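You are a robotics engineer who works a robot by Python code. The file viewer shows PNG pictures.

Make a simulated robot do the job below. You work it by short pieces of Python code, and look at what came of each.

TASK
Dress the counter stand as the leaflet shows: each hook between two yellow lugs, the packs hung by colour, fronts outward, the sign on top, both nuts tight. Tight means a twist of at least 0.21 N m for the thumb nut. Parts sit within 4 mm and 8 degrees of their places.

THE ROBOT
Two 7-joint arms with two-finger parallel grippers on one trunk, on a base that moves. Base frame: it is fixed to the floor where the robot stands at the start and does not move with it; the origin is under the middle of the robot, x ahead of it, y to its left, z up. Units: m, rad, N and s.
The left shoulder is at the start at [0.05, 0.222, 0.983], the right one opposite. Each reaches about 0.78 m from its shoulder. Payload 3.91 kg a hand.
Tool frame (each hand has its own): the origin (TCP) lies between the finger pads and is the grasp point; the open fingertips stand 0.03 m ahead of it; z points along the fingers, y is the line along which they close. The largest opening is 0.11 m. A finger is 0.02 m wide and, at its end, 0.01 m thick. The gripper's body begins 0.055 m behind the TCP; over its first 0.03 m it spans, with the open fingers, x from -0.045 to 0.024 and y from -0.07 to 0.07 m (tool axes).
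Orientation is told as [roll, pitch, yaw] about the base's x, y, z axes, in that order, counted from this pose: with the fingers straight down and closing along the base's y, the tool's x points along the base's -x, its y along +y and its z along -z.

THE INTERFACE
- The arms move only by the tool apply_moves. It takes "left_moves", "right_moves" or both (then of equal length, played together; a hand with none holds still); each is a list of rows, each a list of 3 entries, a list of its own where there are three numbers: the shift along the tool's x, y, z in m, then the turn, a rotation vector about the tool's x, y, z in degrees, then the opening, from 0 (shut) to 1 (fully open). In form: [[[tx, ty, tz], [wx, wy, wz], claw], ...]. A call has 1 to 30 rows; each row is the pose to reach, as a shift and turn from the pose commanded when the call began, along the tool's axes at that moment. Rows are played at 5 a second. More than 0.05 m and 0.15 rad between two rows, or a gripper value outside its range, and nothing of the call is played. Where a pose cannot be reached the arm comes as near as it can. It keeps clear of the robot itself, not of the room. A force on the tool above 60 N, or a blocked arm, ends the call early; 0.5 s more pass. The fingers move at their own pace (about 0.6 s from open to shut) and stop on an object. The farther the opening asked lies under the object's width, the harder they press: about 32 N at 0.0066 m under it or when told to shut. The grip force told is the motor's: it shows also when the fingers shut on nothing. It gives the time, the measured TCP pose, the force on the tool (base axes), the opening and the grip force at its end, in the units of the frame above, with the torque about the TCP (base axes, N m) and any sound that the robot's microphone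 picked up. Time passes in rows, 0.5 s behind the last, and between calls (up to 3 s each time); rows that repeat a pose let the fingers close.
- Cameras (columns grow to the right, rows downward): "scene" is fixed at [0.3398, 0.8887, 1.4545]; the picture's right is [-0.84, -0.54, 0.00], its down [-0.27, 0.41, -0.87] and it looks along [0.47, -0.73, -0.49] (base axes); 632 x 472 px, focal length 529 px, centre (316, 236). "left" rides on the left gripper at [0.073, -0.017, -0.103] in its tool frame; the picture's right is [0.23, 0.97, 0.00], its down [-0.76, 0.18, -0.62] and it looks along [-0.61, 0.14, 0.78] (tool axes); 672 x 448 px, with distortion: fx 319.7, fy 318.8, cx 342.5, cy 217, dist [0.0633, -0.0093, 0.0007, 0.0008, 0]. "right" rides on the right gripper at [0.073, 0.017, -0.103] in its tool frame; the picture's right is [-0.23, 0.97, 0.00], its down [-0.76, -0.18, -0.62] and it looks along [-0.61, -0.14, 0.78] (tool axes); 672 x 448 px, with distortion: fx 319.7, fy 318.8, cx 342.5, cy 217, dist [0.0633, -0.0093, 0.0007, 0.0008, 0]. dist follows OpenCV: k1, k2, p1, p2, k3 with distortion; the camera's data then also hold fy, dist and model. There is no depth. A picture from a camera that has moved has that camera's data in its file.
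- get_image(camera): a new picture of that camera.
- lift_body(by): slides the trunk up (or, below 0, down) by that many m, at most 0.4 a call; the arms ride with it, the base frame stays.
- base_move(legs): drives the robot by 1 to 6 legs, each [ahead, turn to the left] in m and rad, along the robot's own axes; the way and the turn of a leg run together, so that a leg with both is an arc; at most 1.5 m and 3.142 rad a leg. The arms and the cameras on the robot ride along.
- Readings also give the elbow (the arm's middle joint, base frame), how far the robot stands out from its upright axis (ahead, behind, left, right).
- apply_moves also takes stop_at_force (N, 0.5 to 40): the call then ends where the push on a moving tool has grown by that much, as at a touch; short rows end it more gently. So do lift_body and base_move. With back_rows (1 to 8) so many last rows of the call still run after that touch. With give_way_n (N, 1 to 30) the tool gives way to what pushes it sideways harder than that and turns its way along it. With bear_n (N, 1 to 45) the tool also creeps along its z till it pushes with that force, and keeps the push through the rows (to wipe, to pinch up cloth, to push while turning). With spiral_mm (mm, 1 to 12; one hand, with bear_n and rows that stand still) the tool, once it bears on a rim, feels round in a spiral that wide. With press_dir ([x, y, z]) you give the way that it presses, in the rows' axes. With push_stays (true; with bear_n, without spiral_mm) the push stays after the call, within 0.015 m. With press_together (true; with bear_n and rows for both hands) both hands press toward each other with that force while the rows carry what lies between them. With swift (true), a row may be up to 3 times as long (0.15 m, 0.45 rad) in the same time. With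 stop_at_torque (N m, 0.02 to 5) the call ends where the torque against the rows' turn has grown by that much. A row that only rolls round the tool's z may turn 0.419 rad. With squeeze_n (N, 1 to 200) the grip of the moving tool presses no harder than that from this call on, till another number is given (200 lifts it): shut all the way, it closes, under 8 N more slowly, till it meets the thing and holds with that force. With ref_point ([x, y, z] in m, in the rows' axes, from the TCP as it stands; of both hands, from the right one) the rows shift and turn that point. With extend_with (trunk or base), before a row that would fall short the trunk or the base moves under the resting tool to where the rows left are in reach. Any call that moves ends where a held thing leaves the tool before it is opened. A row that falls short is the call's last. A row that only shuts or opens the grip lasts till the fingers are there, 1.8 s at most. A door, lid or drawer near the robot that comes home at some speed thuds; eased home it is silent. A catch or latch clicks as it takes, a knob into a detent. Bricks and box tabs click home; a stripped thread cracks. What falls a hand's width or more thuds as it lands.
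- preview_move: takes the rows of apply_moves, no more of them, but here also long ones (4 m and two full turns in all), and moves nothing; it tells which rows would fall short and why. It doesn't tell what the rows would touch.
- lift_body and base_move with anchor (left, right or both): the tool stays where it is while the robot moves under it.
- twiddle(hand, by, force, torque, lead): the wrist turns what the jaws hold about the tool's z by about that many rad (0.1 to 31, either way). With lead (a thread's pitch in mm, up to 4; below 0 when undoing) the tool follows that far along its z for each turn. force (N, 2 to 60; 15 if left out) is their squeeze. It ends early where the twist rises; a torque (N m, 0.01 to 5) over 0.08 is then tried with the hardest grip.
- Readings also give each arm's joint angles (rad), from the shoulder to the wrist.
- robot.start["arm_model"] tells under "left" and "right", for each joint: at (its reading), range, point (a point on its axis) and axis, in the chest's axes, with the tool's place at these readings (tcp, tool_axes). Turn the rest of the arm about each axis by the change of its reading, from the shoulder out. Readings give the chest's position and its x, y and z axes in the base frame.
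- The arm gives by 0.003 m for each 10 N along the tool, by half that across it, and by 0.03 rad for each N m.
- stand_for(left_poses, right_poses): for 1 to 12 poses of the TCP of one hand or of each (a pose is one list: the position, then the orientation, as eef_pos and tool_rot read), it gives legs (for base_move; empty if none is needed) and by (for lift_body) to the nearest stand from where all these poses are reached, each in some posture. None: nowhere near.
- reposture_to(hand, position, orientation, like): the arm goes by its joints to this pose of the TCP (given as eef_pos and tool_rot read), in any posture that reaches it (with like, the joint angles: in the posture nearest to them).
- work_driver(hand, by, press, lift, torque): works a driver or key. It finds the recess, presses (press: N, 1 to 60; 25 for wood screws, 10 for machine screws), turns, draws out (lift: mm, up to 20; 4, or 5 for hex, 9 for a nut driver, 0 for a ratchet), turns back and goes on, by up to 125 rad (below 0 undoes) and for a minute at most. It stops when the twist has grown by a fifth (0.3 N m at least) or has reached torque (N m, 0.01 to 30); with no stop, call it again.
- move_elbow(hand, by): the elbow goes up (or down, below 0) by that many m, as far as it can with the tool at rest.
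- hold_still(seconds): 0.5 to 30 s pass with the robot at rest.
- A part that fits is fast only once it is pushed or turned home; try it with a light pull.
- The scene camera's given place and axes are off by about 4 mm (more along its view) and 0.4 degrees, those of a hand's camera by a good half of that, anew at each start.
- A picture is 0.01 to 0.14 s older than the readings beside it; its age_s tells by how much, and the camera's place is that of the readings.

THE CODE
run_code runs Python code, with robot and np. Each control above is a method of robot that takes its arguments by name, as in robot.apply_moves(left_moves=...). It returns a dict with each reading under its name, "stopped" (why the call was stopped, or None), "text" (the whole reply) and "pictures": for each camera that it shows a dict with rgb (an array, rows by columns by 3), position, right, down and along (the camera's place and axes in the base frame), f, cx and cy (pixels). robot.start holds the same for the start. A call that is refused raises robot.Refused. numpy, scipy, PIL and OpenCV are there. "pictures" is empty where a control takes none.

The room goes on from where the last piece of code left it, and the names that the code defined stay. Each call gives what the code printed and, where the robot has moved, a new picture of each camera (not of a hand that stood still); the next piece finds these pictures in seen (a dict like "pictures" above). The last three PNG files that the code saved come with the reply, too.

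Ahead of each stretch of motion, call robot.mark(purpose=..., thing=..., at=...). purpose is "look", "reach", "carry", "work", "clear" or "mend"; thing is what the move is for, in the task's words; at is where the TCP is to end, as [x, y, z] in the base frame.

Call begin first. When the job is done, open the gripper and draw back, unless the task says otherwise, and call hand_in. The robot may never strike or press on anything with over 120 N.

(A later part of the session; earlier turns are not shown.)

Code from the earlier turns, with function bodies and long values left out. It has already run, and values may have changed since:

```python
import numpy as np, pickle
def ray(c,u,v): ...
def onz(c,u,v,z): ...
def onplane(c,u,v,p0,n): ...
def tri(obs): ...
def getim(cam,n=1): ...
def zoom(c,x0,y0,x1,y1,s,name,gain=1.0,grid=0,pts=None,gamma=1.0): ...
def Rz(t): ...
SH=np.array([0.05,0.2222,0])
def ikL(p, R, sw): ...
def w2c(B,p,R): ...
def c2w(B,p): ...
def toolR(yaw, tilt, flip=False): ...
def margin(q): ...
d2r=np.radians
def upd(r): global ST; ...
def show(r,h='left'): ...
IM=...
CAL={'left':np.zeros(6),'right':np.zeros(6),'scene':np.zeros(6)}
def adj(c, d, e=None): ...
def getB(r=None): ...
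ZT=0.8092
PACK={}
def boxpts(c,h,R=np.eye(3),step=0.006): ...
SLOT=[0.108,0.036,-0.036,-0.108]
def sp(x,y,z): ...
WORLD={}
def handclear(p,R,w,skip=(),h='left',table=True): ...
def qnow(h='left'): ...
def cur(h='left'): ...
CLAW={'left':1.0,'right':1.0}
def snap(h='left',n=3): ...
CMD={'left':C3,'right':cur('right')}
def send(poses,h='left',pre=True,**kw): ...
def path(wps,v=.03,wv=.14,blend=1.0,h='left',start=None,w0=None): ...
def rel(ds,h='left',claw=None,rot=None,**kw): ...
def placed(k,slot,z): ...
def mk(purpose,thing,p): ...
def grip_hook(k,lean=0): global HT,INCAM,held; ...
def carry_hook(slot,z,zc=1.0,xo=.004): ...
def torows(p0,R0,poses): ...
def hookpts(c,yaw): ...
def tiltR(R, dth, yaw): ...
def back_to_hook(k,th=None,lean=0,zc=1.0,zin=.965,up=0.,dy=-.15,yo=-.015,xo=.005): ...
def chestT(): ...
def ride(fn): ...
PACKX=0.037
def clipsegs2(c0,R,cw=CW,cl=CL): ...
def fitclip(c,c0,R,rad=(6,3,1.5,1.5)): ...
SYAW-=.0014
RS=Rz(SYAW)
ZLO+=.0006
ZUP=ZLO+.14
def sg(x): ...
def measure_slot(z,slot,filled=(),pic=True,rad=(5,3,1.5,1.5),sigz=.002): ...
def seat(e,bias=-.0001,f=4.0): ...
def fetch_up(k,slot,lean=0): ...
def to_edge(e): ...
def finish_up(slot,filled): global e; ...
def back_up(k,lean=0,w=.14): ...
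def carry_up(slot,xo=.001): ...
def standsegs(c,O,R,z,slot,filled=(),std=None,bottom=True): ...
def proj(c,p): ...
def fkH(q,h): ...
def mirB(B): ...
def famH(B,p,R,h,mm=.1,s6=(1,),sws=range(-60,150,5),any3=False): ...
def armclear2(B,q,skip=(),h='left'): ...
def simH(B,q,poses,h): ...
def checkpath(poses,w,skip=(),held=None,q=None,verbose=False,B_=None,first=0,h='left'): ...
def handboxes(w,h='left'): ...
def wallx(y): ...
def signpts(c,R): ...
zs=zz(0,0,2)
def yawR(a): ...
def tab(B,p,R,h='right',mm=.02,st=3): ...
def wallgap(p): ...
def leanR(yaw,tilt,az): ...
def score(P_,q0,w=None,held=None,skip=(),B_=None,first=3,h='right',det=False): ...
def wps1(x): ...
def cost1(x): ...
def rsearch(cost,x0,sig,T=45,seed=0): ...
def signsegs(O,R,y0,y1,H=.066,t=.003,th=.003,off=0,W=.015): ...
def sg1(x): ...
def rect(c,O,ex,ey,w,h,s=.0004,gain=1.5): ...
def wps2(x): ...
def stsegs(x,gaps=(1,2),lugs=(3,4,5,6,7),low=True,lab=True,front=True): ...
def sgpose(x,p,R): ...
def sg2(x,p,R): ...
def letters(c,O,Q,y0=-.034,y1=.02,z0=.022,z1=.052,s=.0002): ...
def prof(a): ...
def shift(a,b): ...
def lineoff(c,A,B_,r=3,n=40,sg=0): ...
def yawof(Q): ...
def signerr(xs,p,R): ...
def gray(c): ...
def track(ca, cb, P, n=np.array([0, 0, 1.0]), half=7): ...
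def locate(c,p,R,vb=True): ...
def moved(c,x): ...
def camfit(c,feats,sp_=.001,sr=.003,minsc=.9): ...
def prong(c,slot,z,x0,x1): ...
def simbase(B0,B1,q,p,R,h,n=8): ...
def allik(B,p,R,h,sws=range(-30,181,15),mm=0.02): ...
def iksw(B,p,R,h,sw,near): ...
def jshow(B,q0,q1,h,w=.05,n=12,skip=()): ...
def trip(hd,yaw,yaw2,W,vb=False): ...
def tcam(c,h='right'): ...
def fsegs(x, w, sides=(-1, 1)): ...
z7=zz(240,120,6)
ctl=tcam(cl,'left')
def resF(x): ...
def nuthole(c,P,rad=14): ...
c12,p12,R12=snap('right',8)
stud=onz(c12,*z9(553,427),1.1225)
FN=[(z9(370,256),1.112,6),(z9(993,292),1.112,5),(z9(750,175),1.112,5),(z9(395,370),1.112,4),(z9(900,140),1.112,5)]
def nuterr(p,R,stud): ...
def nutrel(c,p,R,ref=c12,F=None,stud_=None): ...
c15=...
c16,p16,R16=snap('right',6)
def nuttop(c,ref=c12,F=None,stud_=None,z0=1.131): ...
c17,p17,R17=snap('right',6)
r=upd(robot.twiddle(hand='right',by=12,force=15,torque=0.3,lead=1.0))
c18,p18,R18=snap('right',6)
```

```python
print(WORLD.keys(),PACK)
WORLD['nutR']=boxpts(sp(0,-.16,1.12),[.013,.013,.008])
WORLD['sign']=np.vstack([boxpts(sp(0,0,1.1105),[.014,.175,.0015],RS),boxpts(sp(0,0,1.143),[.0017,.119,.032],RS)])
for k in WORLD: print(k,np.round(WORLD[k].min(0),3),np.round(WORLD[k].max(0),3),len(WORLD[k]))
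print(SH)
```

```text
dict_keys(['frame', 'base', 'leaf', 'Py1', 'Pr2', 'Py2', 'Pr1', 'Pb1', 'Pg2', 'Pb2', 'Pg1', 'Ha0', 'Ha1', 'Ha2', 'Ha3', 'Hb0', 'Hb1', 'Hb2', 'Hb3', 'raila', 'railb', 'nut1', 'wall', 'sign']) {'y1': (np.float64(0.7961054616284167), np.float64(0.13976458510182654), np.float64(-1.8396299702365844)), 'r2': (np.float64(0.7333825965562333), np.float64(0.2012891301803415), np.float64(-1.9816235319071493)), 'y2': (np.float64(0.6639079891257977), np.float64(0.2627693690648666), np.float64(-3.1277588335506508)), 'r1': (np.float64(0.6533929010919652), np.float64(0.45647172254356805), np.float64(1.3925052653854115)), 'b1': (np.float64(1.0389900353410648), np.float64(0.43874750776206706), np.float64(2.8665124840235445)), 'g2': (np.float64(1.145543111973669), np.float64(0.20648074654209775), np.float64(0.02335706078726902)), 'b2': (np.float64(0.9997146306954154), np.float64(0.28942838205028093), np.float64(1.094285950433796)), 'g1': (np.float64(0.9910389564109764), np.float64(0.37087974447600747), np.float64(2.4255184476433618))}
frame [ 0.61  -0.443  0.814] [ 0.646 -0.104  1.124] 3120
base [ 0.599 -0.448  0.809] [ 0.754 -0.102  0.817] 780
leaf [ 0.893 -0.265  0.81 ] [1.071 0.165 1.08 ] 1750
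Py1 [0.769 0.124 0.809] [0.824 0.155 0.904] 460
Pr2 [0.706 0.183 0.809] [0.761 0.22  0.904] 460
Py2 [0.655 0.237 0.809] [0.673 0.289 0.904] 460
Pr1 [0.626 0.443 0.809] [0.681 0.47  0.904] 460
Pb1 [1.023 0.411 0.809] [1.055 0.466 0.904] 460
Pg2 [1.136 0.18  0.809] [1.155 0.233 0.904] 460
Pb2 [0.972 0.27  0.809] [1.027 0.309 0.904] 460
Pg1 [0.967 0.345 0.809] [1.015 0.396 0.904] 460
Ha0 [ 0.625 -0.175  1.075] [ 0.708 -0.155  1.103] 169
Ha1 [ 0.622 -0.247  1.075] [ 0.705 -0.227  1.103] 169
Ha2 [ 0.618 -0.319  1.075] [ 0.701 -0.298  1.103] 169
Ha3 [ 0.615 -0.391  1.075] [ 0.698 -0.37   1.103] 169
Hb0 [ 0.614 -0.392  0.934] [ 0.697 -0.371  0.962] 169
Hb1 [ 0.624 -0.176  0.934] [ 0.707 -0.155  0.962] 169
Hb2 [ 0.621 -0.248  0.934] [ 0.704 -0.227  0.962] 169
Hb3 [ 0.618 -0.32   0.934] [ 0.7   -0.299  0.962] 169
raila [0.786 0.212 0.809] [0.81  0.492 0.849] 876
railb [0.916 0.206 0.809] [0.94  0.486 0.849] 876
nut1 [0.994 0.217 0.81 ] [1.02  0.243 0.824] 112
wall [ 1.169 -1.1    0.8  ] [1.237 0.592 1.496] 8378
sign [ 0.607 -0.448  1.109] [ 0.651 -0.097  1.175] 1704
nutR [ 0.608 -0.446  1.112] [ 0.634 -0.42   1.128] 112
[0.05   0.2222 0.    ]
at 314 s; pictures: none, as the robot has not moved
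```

```python
for u in [(380,122),(300,100),(235,130),(185,285),(105,288),(45,465),(0,535)]:
    p=onplane(ctl,*z7(*u),[.0096,0,0],[1,0,0]); print(u,'out %.1f z %.1f'%((-p[1]-.0387/2)*1000,p[2]*1000))
for u in [(520,337),(500,380),(485,410),(465,450),(450,493)]:
    p=onplane(ctl,*zs(*u),[.0096,0,0],[1,0,0]); print(u,'out %.1f z %.1f'%((-p[1]-.0387/2)*1000,p[2]*1000))
def gpose(O,a,t,flip=False,back=False,tip=(-.002,.047)):
    # tool pose for a side grip on a pack with bottom middle O and front yaw a; t<0: from behind
    p=np.array(O)+Rz(a)@[tip[0]+.029*np.sin(t),0,tip[1]+.029*np.cos(t)]; return p,toolR(a+np.pi,t,flip)
def slotO(row,s,x=None): return sp(PACKX if x is None else x,SLOT[s],(ZLO,ZUP)[row]-.0165+.002-.0065-.079)
def best(B_,p,R,skip,sws=range(0,130,10),mm=.12):
    o=[]
    pc,Rc=w2c(B_,p,R)
    for sw in sws:
        for q in ikL(pc,Rc,d2r(sw)):
            if margin(q)>mm and q[5]>0 and q[3]>.4: o.append((armclear2(B_,q,skip)[0],sw,q))
    return o
def desc(o,c=.015):
    g=[x for x in o if x[0]>c]
    if not g: return '-' if not o else 'x%.3f'%max(x[0] for x in o)
    b=max(g,key=lambda x:x[0]); return 'sw%d..%d c%.2f q1 %.1f q2 %.1f q7 %.1f'%(g[0][1],g[-1][1],b[0],b[2][0],b[2][1],b[2][6])
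for row,t in((0,40),(1,35)):
  for hd,y in((-60,.2),(-75,.2),(-75,.1),(-75,0),(-75,-.1),(-92,.1),(-92,0),(-92,-.1)):
    B_=(.232,y,d2r(hd),1.215); print('row',row,hd,y,[desc(best(B_,*gpose(slotO(row,s),SYAW,d2r(t)),())) for s in range(4)])
```

```text
(380, 122) out 1.5 z 28.2
(300, 100) out 7.4 z 28.9
(235, 130) out 11.1 z 22.2
(185, 285) out 10.8 z 1.0
(105, 288) out 15.1 z -1.1
(45, 465) out 14.5 z -19.2
(0, 535) out 15.2 z -25.5
(520, 337) out 14.3 z -1.1
(500, 380) out 14.7 z -15.0
(485, 410) out 15.0 z -23.3
(465, 450) out 15.5 z -32.9
(450, 493) out 15.1 z -41.4
row 0 -60 0.2 ['-', '-', '-', '-']
row 0 -75 0.2 ['sw50..120 c0.05 q1 1.3 q2 0.9 q7 1.2', '-', '-', '-']
row 0 -75 0.1 ['sw60..120 c0.05 q1 1.1 q2 1.3 q7 1.2', 'sw50..120 c0.03 q1 1.7 q2 0.9 q7 1.0', 'x0.014', '-']
row 0 -75 0 ['sw0..110 c0.05 q1 1.1 q2 1.6 q7 1.1', 'sw10..120 c0.05 q1 -1.0 q2 2.2 q7 0.7', 'sw60..90 c0.04 q1 1.7 q2 1.1 q7 1.1', 'x0.002']
row 0 -75 -0.1 ['sw0..100 c0.05 q1 0.2 q2 1.9 q7 0.7', 'sw0..110 c0.05 q1 -0.4 q2 1.9 q7 0.8', 'sw10..80 c0.04 q1 -0.9 q2 2.3 q7 0.5', 'x-0.003']
row 0 -92 0.1 ['sw0..110 c0.05 q1 1.6 q2 1.8 q7 1.1', 'sw0..120 c0.04 q1 -0.9 q2 2.1 q7 0.6', 'sw60..80 c0.03 q1 1.6 q2 1.3 q7 1.0', 'x-0.023']
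row 0 -92 0 ['sw0..100 c0.05 q1 1.0 q2 2.0 q7 0.8', 'sw0..110 c0.05 q1 0.2 q2 1.9 q7 0.8', 'sw0..80 c0.04 q1 -0.7 q2 2.1 q7 0.6', 'sw30..30 c0.02 q1 -1.0 q2 2.1 q7 0.8']
row 0 -92 -0.1 ['sw0..70 c0.04 q1 -0.0 q2 2.1 q7 -0.0', 'sw0..80 c0.05 q1 0.2 q2 2.1 q7 0.4', 'sw0..50 c0.05 q1 -0.2 q2 2.0 q7 0.5', 'sw0..40 c0.04 q1 -0.6 q2 2.1 q7 0.5']
row 1 -60 0.2 ['sw50..100 c0.10 q1 1.7 q2 0.5 q7 1.2', '-', '-', '-']
row 1 -75 0.2 ['sw40..110 c0.11 q1 2.0 q2 1.0 q7 1.3', 'sw50..110 c0.08 q1 1.8 q2 0.7 q7 1.2', '-', '-']
row 1 -75 0.1 ['sw30..110 c0.11 q1 -0.5 q2 2.4 q7 0.9', 'sw40..110 c0.11 q1 -0.9 q2 2.2 q7 1.1', 'sw60..110 c0.08 q1 1.9 q2 0.8 q7 1.2', '-']
row 1 -75 0 ['sw0..100 c0.11 q1 -0.2 q2 2.4 q7 0.7', 'sw30..110 c0.11 q1 -0.4 q2 2.2 q7 1.0', 'sw30..110 c0.11 q1 -0.7 q2 2.3 q7 1.0', 'sw40..110 c0.08 q1 -1.0 q2 2.4 q7 1.1']
row 1 -75 -0.1 ['sw30..90 c0.11 q1 0.2 q2 2.4 q7 0.6', 'sw0..100 c0.11 q1 2.8 q2 0.5 q7 0.4', 'sw30..100 c0.09 q1 -0.3 q2 2.4 q7 0.8', 'sw30..80 c0.08 q1 -0.6 q2 2.4 q7 0.9']
row 1 -92 0.1 ['sw0..100 c0.11 q1 0.2 q2 2.2 q7 0.9', 'sw0..110 c0.11 q1 -0.2 q2 2.2 q7 1.0', 'sw20..110 c0.11 q1 -0.6 q2 2.2 q7 1.0', 'sw20..100 c0.08 q1 -1.0 q2 2.4 q7 0.9']
row 1 -92 0 ['sw30..100 c0.11 q1 0.3 q2 2.4 q7 0.6', 'sw0..100 c0.11 q1 0.1 q2 2.3 q7 0.7', 'sw0..110 c0.11 q1 2.8 q2 0.7 q7 0.6', 'sw20..90 c0.09 q1 -0.5 q2 2.4 q7 0.8']
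row 1 -92 -0.1 ['-', 'sw50..90 c0.09 q1 0.7 q2 2.4 q7 0.9', 'sw30..90 c0.09 q1 0.2 q2 2.4 q7 0.7', 'sw0..70 c0.11 q1 2.7 q2 0.6 q7 0.4']
at 314 s; pictures: none, as the robot has not moved
```

```python
def bestA(B_,p,R,skip,sws=range(-60,140,10),mm=.1): return [x for x in best(B_,p,R,skip,sws,mm) if x[2][0]>1.0]
def descA(o,c=.012):
    g=[x for x in o if x[0]>c]
    if not g: return '-' if not o else 'x%.3f'%max(x[0] for x in o)
    return ' '.join('%d:%.1f/%.1f/%.1f'%(x[1],x[2][0],x[2][1],x[2][6]) for x in g[::max(1,len(g)//3)])+' q4 %.2f c%.3f'%(g[0][2][3],max(x[0] for x in g))
N1=np.array([1.005,.2296,ZT])
for BA_ in[(.24,.2,d2r(-92.7),1.215),(.235,.2,d2r(-75),1.215),(.23,.2,d2r(-60),1.215)]:
    print('BASE',np.round(BA_,2))
    for yaw in(-90,0,90,180): 
        p=N1+[0,0,.034]; print('  nut1',yaw,handclear(p,yawR(yaw),.04,('nut1',),table=False),descA(bestA(BA_,p,yawR(yaw),('nut1',))))
    for yaw in(-90,0): print('  stud',yaw,descA(bestA(BA_,sp(0,.16,1.15),yawR(yaw),())))
    for k,t,fl,da,sk in[('g1',40,False,0,()),('g1',45,True,0,()),('b1',40,False,0,('Pg1',)),('b1',45,True,0,('Pg1',)),('b2',-35,False,0,('Pg1','Pb1')),('b2',0,False,0,('Pg1','Pb1')),('b2',15,False,0,('Pg1','Pb1')),('g2',-50,False,-10,('Pg1','Pb1','Pb2'))]:
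        x_,y_,a=PACK[k]; p,R=gpose([x_,y_,ZT],a+d2r(da),d2r(t),fl); sk=sk+('P'+k,'nut1')
        print('  ',k,t,fl,handclear(p,R,.066,sk),descA(bestA(BA_,p,R,sk)))
```

```text
BASE [ 0.24  0.2  -1.62  1.22]
  nut1 -90 (0.0216, 'Pb2', 'housing') -
  nut1 0 (0.0, 'Pb2', 'housing') -
  nut1 90 (0.0, 'leaf', 'cam') -
  nut1 180 (0.0, 'Pb2', 'housing') -
  stud -90 -40:2.6/-0.3/1.9 -30:2.7/-0.2/2.0 -20:2.8/-0.1/2.2 q4 2.07 c0.122
  stud 0 -40:2.6/-0.3/-2.9 -30:2.7/-0.2/-2.7 -20:2.8/-0.1/-2.6 q4 2.07 c0.122
   g1 40 False (0.0076, 'Pb1', 'fin+') -60:2.0/2.0/1.2 -50:1.9/2.0/1.1 -40:1.8/2.1/1.1 q4 0.65 c0.132
   g1 45 True (0.008, 'Pb1', 'fin-') -60:2.0/2.1/-2.0 -50:1.9/2.1/-2.0 -40:1.8/2.1/-2.1 q4 0.62 c0.122
   b1 40 False (0.0395, 'table', 'tip+') -
   b1 45 True (0.0346, 'railb', 'box') -
   b2 -35 False (0.0135, 'leaf', 'housing') -60:1.4/1.2/0.8 20:1.1/1.9/2.0 70:1.8/2.2/1.9 q4 1.14 c0.046
   b2 0 False (0.026, 'railb', 'tip-') -60:2.4/1.7/0.6 60:1.8/2.1/1.1 100:2.1/2.2/1.1 q4 0.52 c0.097
   b2 15 False (0.0267, 'railb', 'tip-') -
   g2 -50 False (0.026, 'leaf', 'housing') -30:2.6/1.7/-1.6 80:2.1/2.2/0.1 110:2.4/2.3/-0.0 q4 0.62 c0.036
BASE [ 0.24  0.2  -1.31  1.22]
  nut1 -90 (0.0216, 'Pb2', 'housing') 20:1.2/1.4/1.7 q4 0.58 c0.032
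  nut1 0 (0.0, 'Pb2', 'housing') -
  nut1 90 (0.0, 'leaf', 'cam') 20:1.2/1.4/-1.5 q4 0.58 c0.032
  nut1 180 (0.0, 'Pb2', 'housing') 20:1.2/1.4/0.1 q4 0.58 c0.032
  stud -90 70:2.5/1.0/-2.8 80:2.3/1.1/-2.7 90:2.0/1.1/-2.7 100:1.7/1.1/-2.6 q4 1.84 c0.122
  stud 0 70:2.5/1.0/-1.2 80:2.3/1.1/-1.1 90:2.0/1.1/-1.1 100:1.7/1.1/-1.1 q4 1.84 c0.122
   g1 40 False (0.0076, 'Pb1', 'fin+') -40:2.2/1.5/1.0 50:1.6/2.2/1.7 70:1.8/2.3/1.9 90:2.0/2.4/2.1 q4 1.03 c0.132
   g1 45 True (0.008, 'Pb1', 'fin-') -40:1.9/1.6/-2.2 60:1.7/2.3/-1.5 80:1.9/2.4/-1.3 q4 1.02 c0.122
   b1 40 False (0.0395, 'table', 'tip+') -40:2.5/1.6/1.4 70:1.9/2.3/2.4 100:2.1/2.4/2.5 130:2.4/2.4/2.5 q4 0.84 c0.128
   b1 45 True (0.0346, 'railb', 'box') -40:2.5/1.6/-1.9 70:1.9/2.3/-0.9 90:2.1/2.4/-0.7 110:2.2/2.5/-0.7 q4 0.88 c0.118
   b2 -35 False (0.0135, 'leaf', 'housing') -60:1.5/0.8/1.0 -40:1.7/0.9/1.4 30:2.8/1.4/2.1 q4 1.16 c0.046
   b2 0 False (0.026, 'railb', 'tip-') -60:1.4/1.1/0.6 0:2.4/1.4/0.9 80:2.2/1.9/1.3 q4 0.75 c0.097
   b2 15 False (0.0267, 'railb', 'tip-') -
   g2 -50 False (0.026, 'leaf', 'housing') 20:1.1/1.5/-2.9 q4 0.75 c0.036
BASE [ 0.23  0.2  -1.05  1.22]
  nut1 -90 (0.0216, 'Pb2', 'housing') -
  nut1 0 (0.0, 'Pb2', 'housing') -
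  nut1 90 (0.0, 'leaf', 'cam') -
  nut1 180 (0.0, 'Pb2', 'housing') -
  stud -90 70:2.1/0.7/-2.9 80:2.0/0.7/-2.8 90:1.8/0.7/-2.8 100:1.7/0.7/-2.8 q4 1.57 c0.122
  stud 0 50:2.4/0.5/-1.4 70:2.1/0.7/-1.3 90:1.8/0.7/-1.2 q4 1.57 c0.122
   g1 40 False (0.0076, 'Pb1', 'fin+') -60:1.4/1.0/1.1 -10:2.3/1.3/1.0 70:1.9/2.0/2.1 120:2.5/2.3/2.3 q4 1.13 c0.132
   g1 45 True (0.008, 'Pb1', 'fin-') -60:1.4/1.0/-2.2 0:2.6/1.4/-2.3 80:2.1/2.1/-1.1 q4 1.13 c0.122
   b1 40 False (0.0395, 'table', 'tip+') -60:1.4/1.1/1.4 30:1.2/1.7/1.8 100:2.4/2.1/2.8 q4 0.96 c0.128
   b1 45 True (0.0346, 'railb', 'box') -60:1.3/1.1/-1.8 30:1.3/1.7/-1.8 100:2.4/2.2/-0.4 130:2.7/2.3/-0.5 q4 1.00 c0.118
   b2 -35 False (0.0135, 'leaf', 'housing') -60:1.5/0.4/1.2 -40:1.6/0.6/1.5 60:1.3/1.3/2.1 q4 1.00 c0.046
   b2 0 False (0.026, 'railb', 'tip-') -60:1.4/0.8/0.8 -50:1.5/0.8/0.8 40:1.5/1.3/1.3 50:1.4/1.3/1.3 60:1.2/1.3/1.4 q4 0.63 c0.097
   b2 15 False (0.0267, 'railb', 'tip-') -
   g2 -50 False (0.026, 'leaf', 'housing') -60:1.2/0.7/-1.1 30:1.2/1.1/0.8 40:1.2/1.1/0.8 50:1.1/1.1/0.8 q4 0.55 c0.036
at 314 s; pictures: none, as the robot has not moved
```

```python
B=getB(); print(B)
def chest(p,B_=None): B_=B_ or B; return Rz(B_[2]).T@(np.array(p)-[B_[0],B_[1],0])
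def cpt(a,l,z): return np.array([B[0],B[1],0])+Rz(B[2])@[a,l,z]
sc=adj(getim('scene',4),CAL['scene'])
zoom(sc,430,100,632,380,4,'s1.png',gain=1.6,pts=proj(sc,np.array([cpt(0,l,z) for l in(.2,.25,.3) for z in(0,.1,.2,.5,.8)])))
zoom(c17,0,20,340,300,3.5,'s2.png',gain=1.6,pts=proj(c17,np.array([cpt(a,l,z) for a in(0,) for l in(-.3,-.25,-.2,.2,.25,.3) for z in(.1,)])))
```

```text
(0.6637, -0.8384, np.float64(2.3058264784024614), 1.2152)
at 314 s; pictures: s1.png, s2.png
```

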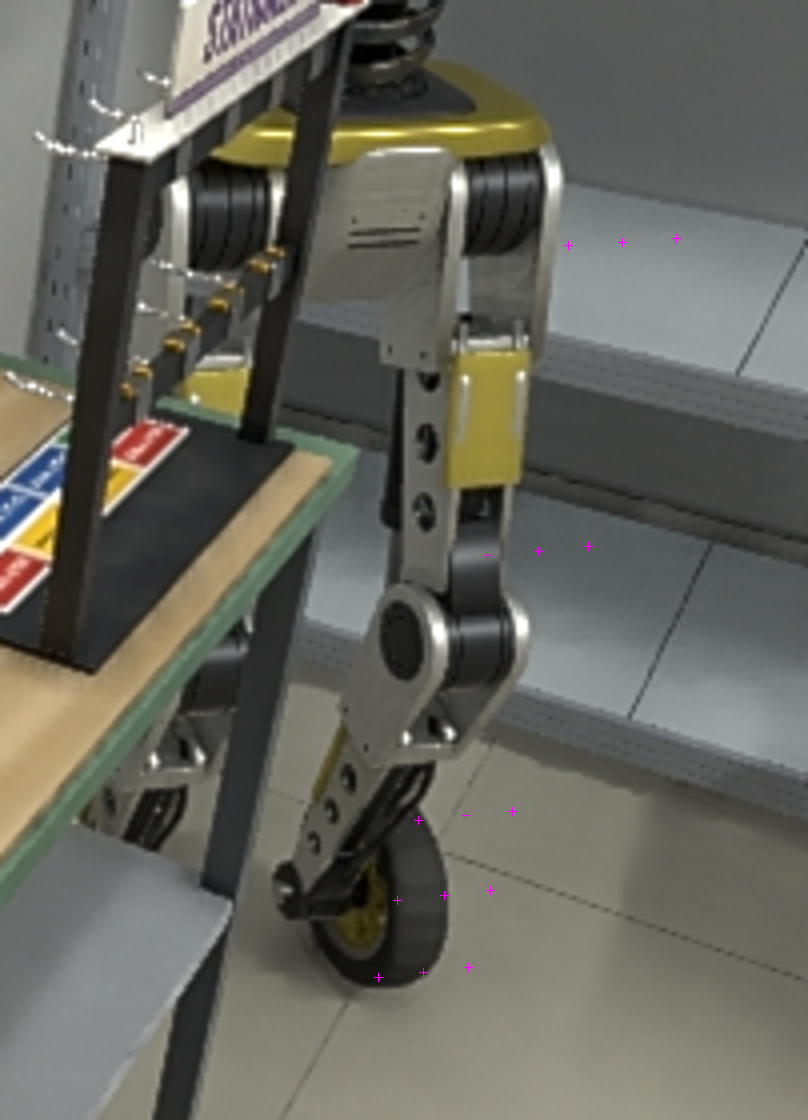

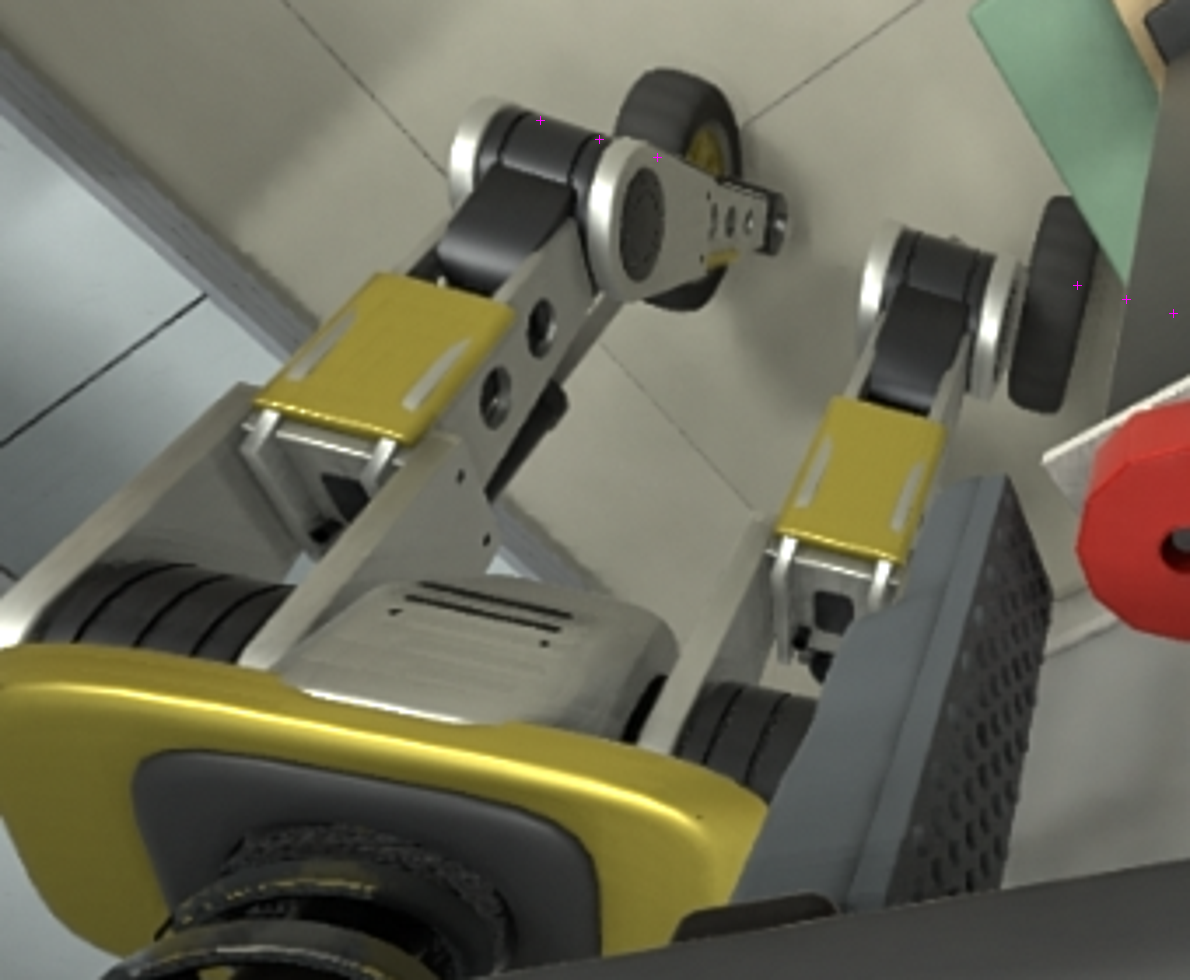

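```python
CMD['right']=(p18+[0,0,.002],R18); CLAW['right']=.377
pT=cpt(.29,-.19,1.33)
P_=path([(p18+[0,0,.065],R18,.377),(pT,yawR(-20),.377)],v=[.025,.04],h='right',blend=.7)
qs=checkpath(P_,None,h='right',verbose=True,skip=('nutR',))
q=qs[-1]; print(chest(c2w(B,fkH(q,'right')[2])))
worst=(9,)
for a in np.linspace(B[2],np.pi,9):
    B_=(B[0],B[1],a,B[3]); worst=min(worst,armclear2(B_,q,(),'right'))
for x_ in np.linspace(B[0],.25,9):
    B_=(x_,B[1],np.pi,B[3]); worst=min(worst,armclear2(B_,q,(),'right'))
print(worst)
```

```text
0 [ 0.621 -0.434  1.171] [ 1.6   1.05 -1.04  2.16 -1.24  2.    1.11] sw106 (0.0143, 'sign', 'fin+') (0.1177, 'sign', 'fore') (9,)
1 [ 0.621 -0.434  1.196] [ 1.76  1.05 -1.14  2.11 -1.17  2.    1.1 ] sw104 (0.0157, 'sign', 'tip+') (0.1389, 'sign', 'fore') (9,)
2 [ 0.62  -0.443  1.225] [ 1.94  1.02 -1.25  2.06 -1.07  2.    1.06] sw101 (0.0294, 'sign', 'tip+') (0.1635, 'sign', 'fore') (9,)
3 [ 0.617 -0.46   1.26 ] [ 2.12  0.96 -1.35  2.   -0.96  2.    0.97] sw97 (0.066, 'sign', 'tip+') (0.1917, 'sign', 'fore') (9,)
4 [ 0.613 -0.478  1.295] [ 2.29  0.89 -1.45  1.92 -0.85  2.    0.86] sw92 (0.105, 'sign', 'tip+') (0.2039, 'sign', 'upper') (9,)
5 [ 0.61  -0.496  1.33 ] [ 2.46  0.81 -1.56  1.83 -0.75  2.    0.73] sw85 (0.1445, 'sign', 'tip+') (0.2117, 'sign', 'upper') (9,)
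rows 6 hand (0.0143, 'sign', 'fin+', 0) arm (0.1177, 'sign', 'fore', 0) held (9,) margin 0.00 short 0.000 end sw 85 [ 2.46  0.81 -1.56  1.83 -0.75  2.    0.73]
[ 0.1875 -0.4243  1.3863]
(0.1055, 'sign', 'upper')
at 314 s; pictures: none, as the robot has not moved
```

```python
mk('clear','thumb nut',pT)
r=send(P_,'right'); show(r,'right'); B=getB()
q=qnow('right'); print(min(armclear2((B[0],B[1],a,B[3]),q,(),'right') for a in np.linspace(B[2],np.pi,9)),min(armclear2((x_,B[1],np.pi,B[3]),q,(),'right') for x_ in np.linspace(B[0],.25,9)))
N1=np.array([1.005,.2296,ZT]); mk('reach','thumb nut',N1+[0,0,.034])
r=ride(lambda: robot.base_move(legs=[[0,float(np.pi-B[2])]])); print(r['stopped'],getB(),r['stands out'],r['robot x, y, heading'])
sc=adj(getim('scene',4),CAL['scene']); B=getB()
zoom(sc,380,0,632,380,3,'s1.png',gain=1.6,pts=proj(sc,np.array([cpt(a,0,z) for a in(-.293,0,.25) for z in(0,.5,.8,1.0,1.2)])))
```

```text
stop None | pos [0.6087, -0.4951, 1.3276] rot [-0.002, 0.002, -0.35] F [-0.2, -0.2, 0.8] T [0.04, 0.01, -0.01] w 0.0414 0.1 q [2.435, 0.813, -1.522, 1.834, -0.761, 2.009, 0.742] elb [0.8465, -0.4077, 1.3805]
    right joints allow a turn about the tool's z of : [2.618, -3.665]
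(0.1032, 'sign', 'upper') (0.1207, 'nutR', 'upper')
left cmd vs read (array([ 1.6,  1.3, -0.5]), array([-1.2, -1.7,  3. ]))
right cmd vs read (array([-0.9,  0.6, -1.4]), array([-1.8,  3.6, -0. ]))
None (0.6637, -0.838, np.float64(3.125892373593338), 1.2153) [0.432, 0.293, 0.49, 0.487] [0.6582, -0.8352, 3.126]
at 319 s; pictures: scene, right, left, s1.png
```

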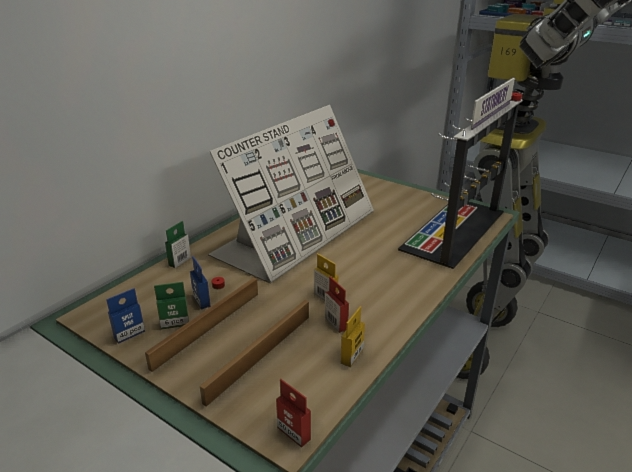

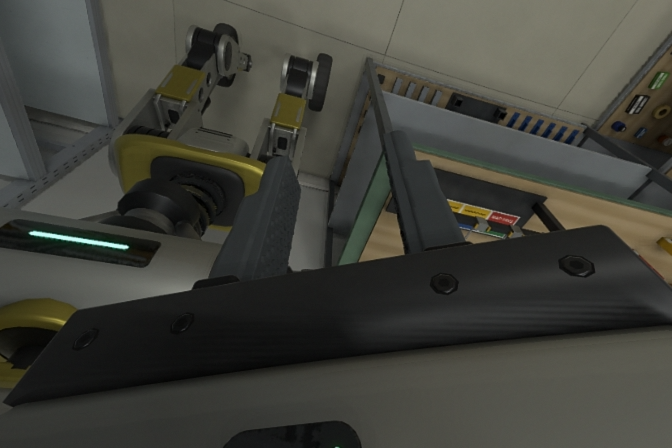

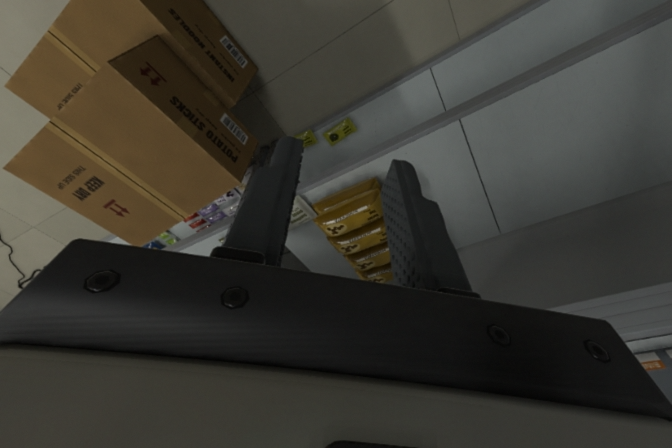

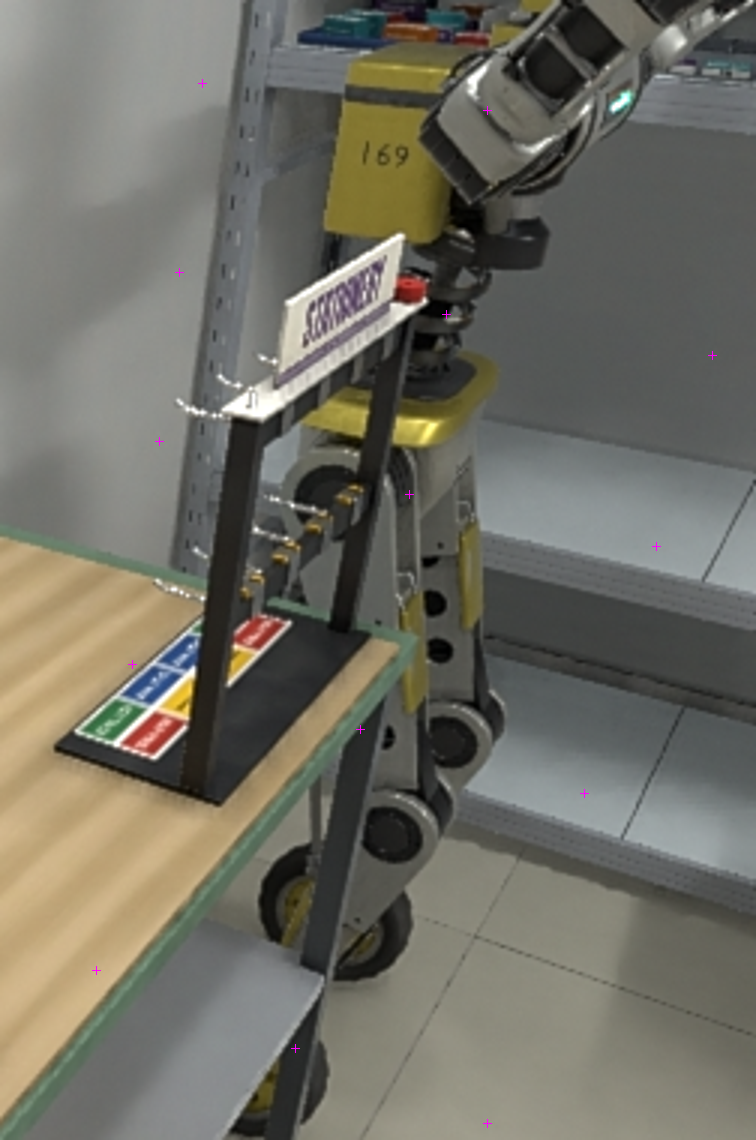

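```python
print(robot.start['stands out'],robot.start['chest position'])
c19,p19,R19=snap('right',4)
zoom(c19,300,20,672,260,3.5,'s1.png',gain=1.8,grid=20)
for u,z in[((368,59),0),((378,70),.1),((590,128),.1),((383,92),.3),((600,160),.3),((378,70),.05),((590,128),.05)]: print(u,z,np.round(onz(c19,*u,z),3))
for u,z in[((487,326),.3),((345,470),.3),((470,405),.1),((400,468),.1)]: print('scene',u,z,np.round(onz(sc,*u,z),3))
print(tri([(c19,383,92),(sc,487.5,325.5)]))
print([k for k in IM])
```

```text
[0.434, 0.293, 0.395, 0.434] [0.0008, -0.0008, 0.984]
(368, 59) 0 [ 0.585 -0.482  0.   ]
(378, 70) 0.1 [ 0.593 -0.446  0.1  ]
(590, 128) 0.1 [0.614 0.495 0.1  ]
(383, 92) 0.3 [ 0.612 -0.44   0.3  ]
(600, 160) 0.3 [0.67  0.448 0.3  ]
(378, 70) 0.05 [ 0.604 -0.438  0.05 ]
(590, 128) 0.05 [0.626 0.539 0.05 ]
scene (487, 326) 0.3 [ 0.607 -0.612  0.3  ]
scene (345, 470) 0.3 [0.733 0.134 0.3  ]
scene (470, 405) 0.1 [ 0.576 -0.436  0.1  ]
scene (400, 468) 0.1 [ 0.67  -0.091  0.1  ]
(array([ 0.5791, -0.4626,  0.4179]), [array([ 0. , -0.2]), array([-0.1, -0.1])])
['S0', 'L0', 'R0', 'L1', 'R1', 'L2', 'R2', 'L3', 'L4', 'L5', 'L6']
at 319 s; pictures: s1.png
```

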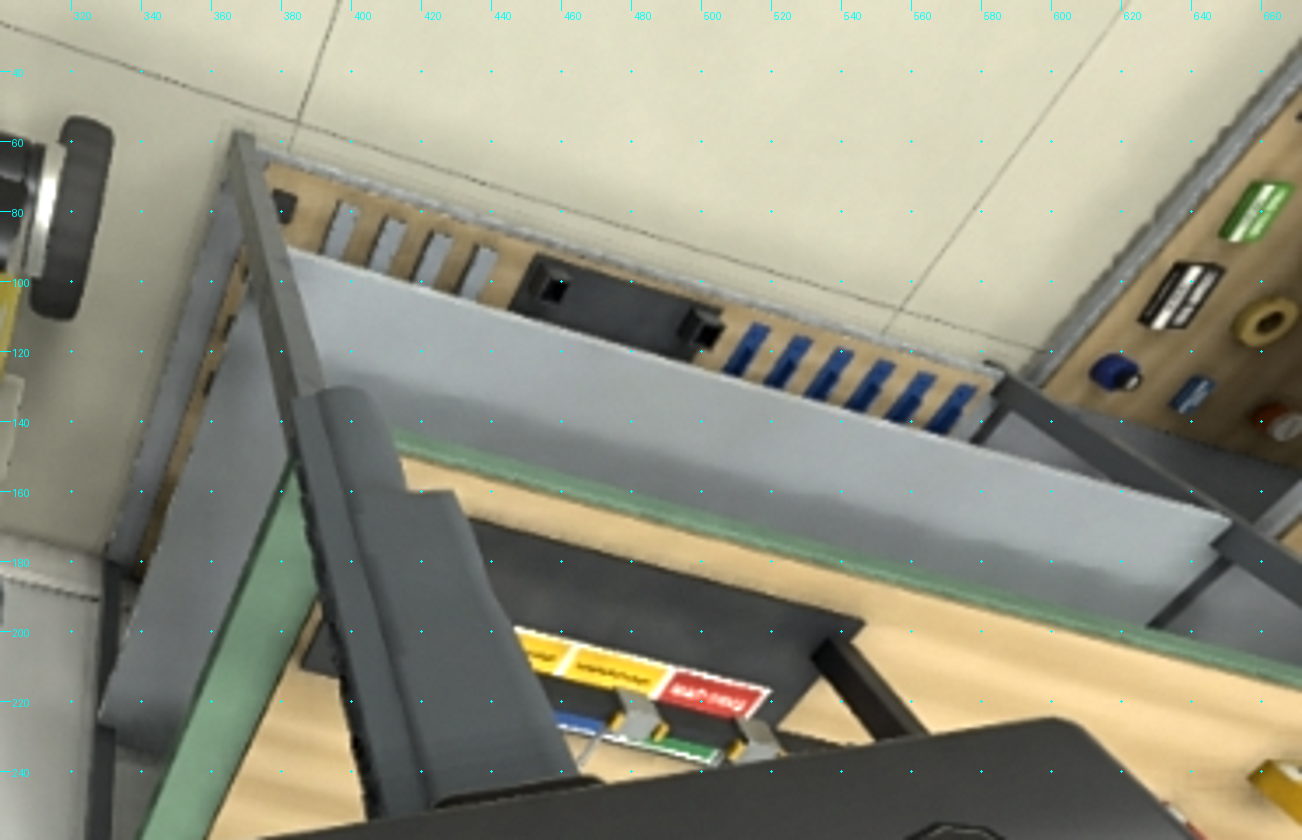

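```python
B=getB()
r=ride(lambda: robot.base_move(legs=[[float(B[0]-.235-.04),float(np.pi-B[2])],[.063,float(d2r(87.6+.6))]])); print(r['stopped'],getB(),np.degrees(getB()[2]),r['stands out'],r['robot x, y, heading'],r['clock'])
```

```text
left cmd vs read (array([-0.4,  0.8, -0.8]), array([1.1, 0.6, 2.7]))
right cmd vs read (array([ 0.9,  0.6, -1.2]), array([-1. ,  0.6,  0.7]))
None (0.2438, -0.8733, np.float64(-1.6010022443938912), 1.2142) -91.73067159474233 [0.432, 0.293, 0.49, 0.487] [0.242, -0.8731, -1.606] 324.8
at 325 s; pictures: scene, right, left
```

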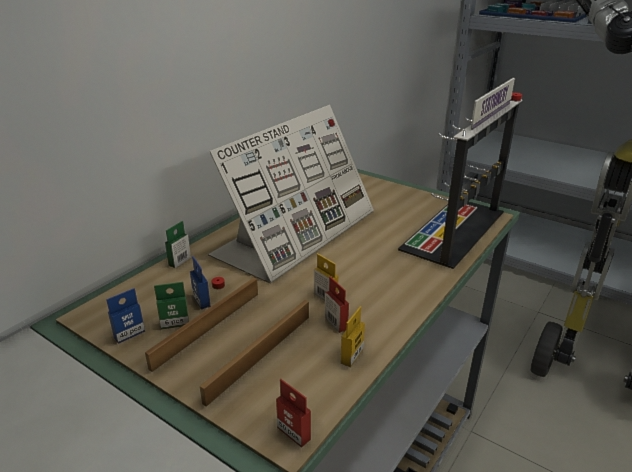

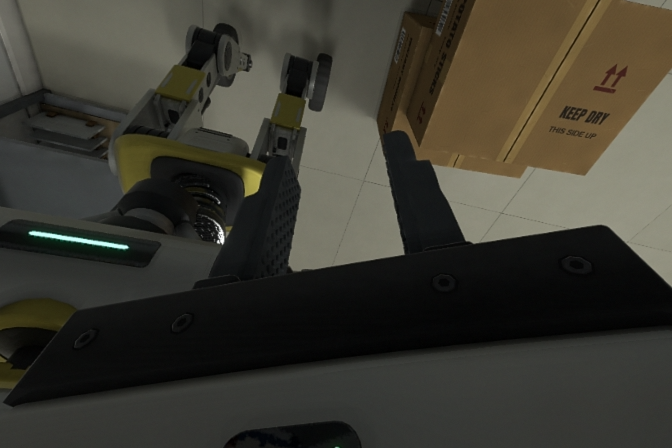

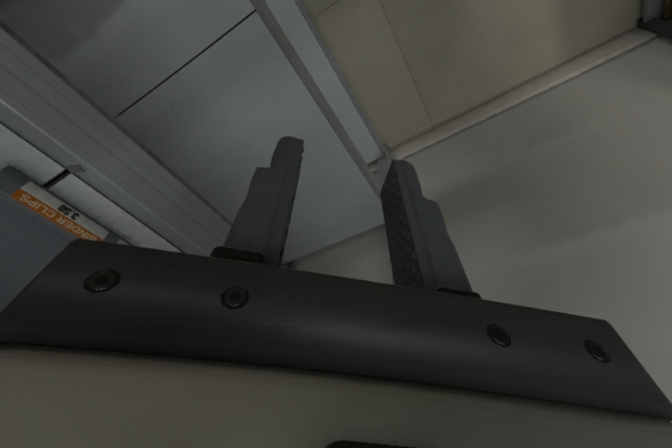

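```python
A0=(.275,.185,d2r(-70),1.214)
for yaw in range(-180,180,15):
    p=N1+[0,0,.034]; o=bestA(A0,p,yawR(yaw),('nut1',),sws=range(40,130,10)); print(yaw,handclear(p,yawR(yaw),.04,('nut1','railb'),table=False),descA(o))
print(cur('left'),qnow('left'))
```

```text
-180 (0.0, 'Pb2', 'housing') -
-165 (0.0, 'Pb2', 'housing') -
-150 (0.0006, 'Pb2', 'housing') -
-135 (0.0087, 'Pb2', 'housing') -
-120 (0.0179, 'leaf', 'box') -
-105 (0.021, 'leaf', 'box') -
-90 (0.0216, 'Pb2', 'housing') -
-75 (0.0155, 'Pb2', 'housing') -
-60 (0.0068, 'Pb2', 'housing') -
-45 (0.0, 'Pb2', 'housing') -
-30 (0.0, 'Pb2', 'housing') -
-15 (0.0, 'Pb2', 'housing') -
0 (0.0, 'Pb2', 'housing') -
15 (0.0, 'Pb2', 'housing') -
30 (0.0006, 'Pb2', 'housing') -
45 (0.0, 'Pb2', 'box') -
60 (0.0, 'leaf', 'cam') -
75 (0.0, 'leaf', 'cam') -
90 (0.0, 'leaf', 'cam') -
105 (0.0, 'Pb2', 'box') -
120 (0.0038, 'Pb2', 'box') -
135 (0.0, 'Pb2', 'housing') -
150 (0.0, 'Pb2', 'housing') -
165 (0.0, 'Pb2', 'housing') -
(array([ 0.4403, -1.2572,  1.2629]), array([[-0.6907,  0.7223,  0.0352],
       [ 0.7212,  0.6916, -0.0382],
       [-0.052 , -0.001 , -0.9986]])) [ 2.325  0.815 -1.717  1.778 -1.028  1.864 -1.351]
at 325 s; pictures: none, as the robot has not moved
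```

```python
def toolat(B_,q,h='left'):
    f=fkH(q,h); return c2w(B_,f[0]),Rz(B_[2])@f[1]
def fmt(s,keys=('hc','ac','oc','mm','er','dq','n','q')): return {k:np.round(v,3).tolist() for k,v in s.items() if k in keys}
def sc2(P_,q,B_,skip=(),held=None,w=None,first=0): return score(P_,q,w=w,held=held,skip=skip,B_=B_,first=first,h='left')
STL=sp(0,.16,0); qL=qnow('left')
def nut1trip(hd,y=.185,x=.275,yawS=-180):
    B_=(x,y,d2r(hd),1.214); s0=toolat(B_,qL); y0=hd+45; y1=260
    f=lambda t: y0+(y1-y0)*t
    P1=path([(np.array([.72,.05,1.21]),leanR(d2r(f(.3)),d2r(8),0),.38),(np.array([.83,.17,1.12]),yawR(f(.62)),.38),(np.array([.95,.245,1.02]),yawR(f(.92)),.38),(N1+[-.003,.003,.13],yawR(y1),.38),(N1+[0,0,.034],yawR(y1),.38)],v=.035,wv=.145,start=s0,w0=.35)
    s1=sc2(P1,qL,B_,('nut1',))
    P2=path([(N1+[-.005,.003,.13],yawR(y1),.25),(np.array([.88,.17,1.05]),yawR(y1-20),.25),(np.array([.70,-.03,1.19]),yawR(yawS+360+10),.25),(STL+[0,0,1.189],yawR(yawS+360),.25),(STL+[0,0,1.15],yawR(yawS+360),.25)],v=.035,start=P1[-1][:2],w0=.25)
    s2=sc2(P2,s1['q'],B_,('nut1',)); print(hd,fmt(s1)); print('    ',fmt(s2))
for hd in(-75,-65,-55,-45): nut1trip(hd)
```

```text
-75 {'hc': 0.023, 'ac': 0.032, 'oc': 9, 'mm': 0.0, 'er': 0.159, 'dq': 1.224, 'n': 38, 'q': [2.182, 1.916, -2.527, 0.983, -1.531, 1.154, 1.86]}
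     {'hc': 0.008, 'ac': 0.043, 'oc': 9, 'mm': 0.002, 'er': 0.0, 'dq': 1.304, 'n': 21, 'q': [-0.446, 2.282, 0.585, 1.966, -0.973, 1.359, 2.002]}
-65 {'hc': 0.023, 'ac': 0.032, 'oc': 9, 'mm': 0.0, 'er': 0.072, 'dq': 1.499, 'n': 37, 'q': [1.141, 1.482, -1.878, 0.953, -1.121, 0.967, 1.866]}
     {'hc': 0.008, 'ac': 0.043, 'oc': 9, 'mm': 0.001, 'er': 0.0, 'dq': 0.14, 'n': 21, 'q': [1.695, 0.813, -1.309, 1.806, -1.398, 1.891, 2.167]}
-55 {'hc': 0.023, 'ac': 0.032, 'oc': 9, 'mm': 0.083, 'er': 0.0, 'dq': 0.175, 'n': 36, 'q': [1.524, 1.148, -2.418, 0.836, -0.892, 0.941, 1.824]}
     {'hc': 0.008, 'ac': 0.043, 'oc': 9, 'mm': 0.062, 'er': 0.0, 'dq': 0.179, 'n': 21, 'q': [2.195, 0.507, -2.014, 1.625, -1.037, 1.451, 1.923]}
-45 {'hc': 0.023, 'ac': 0.032, 'oc': 9, 'mm': 0.165, 'er': 0.0, 'dq': 0.148, 'n': 35, 'q': [1.399, 0.84, -2.265, 0.584, -0.893, 1.051, 1.781]}
     {'hc': 0.008, 'ac': 0.043, 'oc': 9, 'mm': 0.142, 'er': 0.0, 'dq': 0.156, 'n': 21, 'q': [2.143, 0.255, -1.978, 1.423, -0.984, 1.442, 1.799]}
at 325 s; pictures: none, as the robot has not moved
```

```python
def legsend(B_,legs):
    x,y,a=B_[:3]
    for d,t in legs:
        if abs(t)<1e-6: x+=d*np.cos(a); y+=d*np.sin(a)
        else: x+=d/t*(np.sin(a+t)-np.sin(a)); y-=d/t*(np.cos(a+t)-np.cos(a))
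        a+=t
    return x,y,a
B=getB()
for p in([1.0,.23,.85],[1.04,.23,.85],[1.07,.23,.85],[1.10,.23,.85],[1.145,.2,.88],[1.05,.39,.88],[1.03,.42,.88]):
    try:
        r=robot.stand_for(left_poses=[[*p,0,0,-1.7]]); L=r.get('legs'); e=legsend(B,L) if L is not None else None
        print(p,L,r.get('by'),None if e is None else np.round([e[0],e[1],np.degrees(e[2])],3),r['text'][:150].replace('\n',' | '))
    except Exception as ex: print(p,ex)
```

```text
[1.0, 0.23, 0.85] [[-1.05, 0.0], [0.0, 0.262]] -0.2 [  0.276   0.176 -76.719] legs: [[-1.05, 0.0], [0.0, 0.262]] | by: -0.2
[1.04, 0.23, 0.85] [[-1.05, 0.0], [0.0, 0.262]] -0.1 [  0.276   0.176 -76.719] legs: [[-1.05, 0.0], [0.0, 0.262]] | by: -0.1
[1.07, 0.23, 0.85] None None None legs: None | by: None
[1.1, 0.23, 0.85] None None None legs: None | by: None
[1.145, 0.2, 0.88] None None None legs: None | by: None
[1.05, 0.39, 0.88] None None None legs: None | by: None
[1.03, 0.42, 0.88] [[-1.125, 0.0], [0.0, 0.262]] -0.1 [  0.278   0.251 -76.719] legs: [[-1.125, 0.0], [0.0, 0.262]] | by: -0.1
at 325 s; pictures: scene
```

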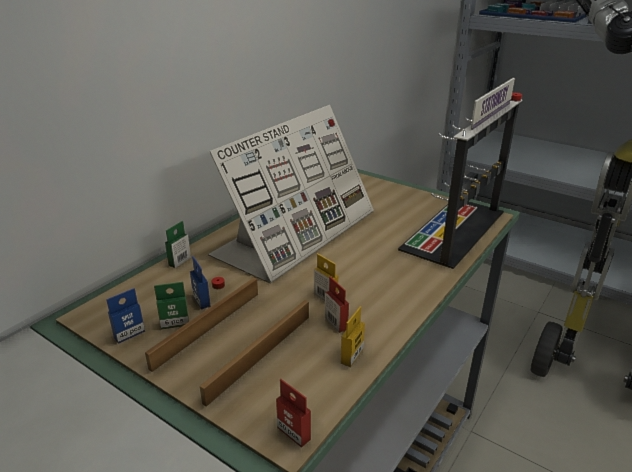

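```python
for pr in([.60,-.2,1.1],[.64,-.2,1.1],[.68,-.2,1.1]):
    r=robot.stand_for(left_poses=[[1.0,.23,.85,0,0,-1.7]],right_poses=[[*pr,0,0,0]]); L=r.get('legs'); e=legsend(B,L) if L is not None else None
    print(pr,L,r.get('by'),None if e is None else np.round([e[0],e[1],np.degrees(e[2])],3))
q=qnow('left'); print(min(armclear2((B[0]+.03*t,B[1]+t,B[2],B[3]),q) for t in np.linspace(0,1.06,30)))
r=ride(lambda: robot.base_move(legs=[[-.7,0.004]])); print(r['stopped'],getB(),np.degrees(getB()[2]),r['robot x, y, heading'],r['clock'])
```

```text
[0.6, -0.2, 1.1] [[-1.05, 0.0], [0.0, 0.524]] 0.0 [  0.276   0.176 -61.708]
[0.64, -0.2, 1.1] None None None
[0.68, -0.2, 1.1] None None None
(0.0568, 'sign', 'upper')
left cmd vs read (array([-0.3,  2. , -0.4]), array([0.8, 0.4, 2. ]))
right cmd vs read (array([-2. ,  0.5,  0. ]), array([-0.7,  0.4,  0.7]))
None (0.266, -0.1673, np.float64(-1.6012021607183942), 1.2144) -91.74212595639212 [0.2639, -0.1676, -1.602] 328.8
at 329 s; pictures: scene, right, left
```

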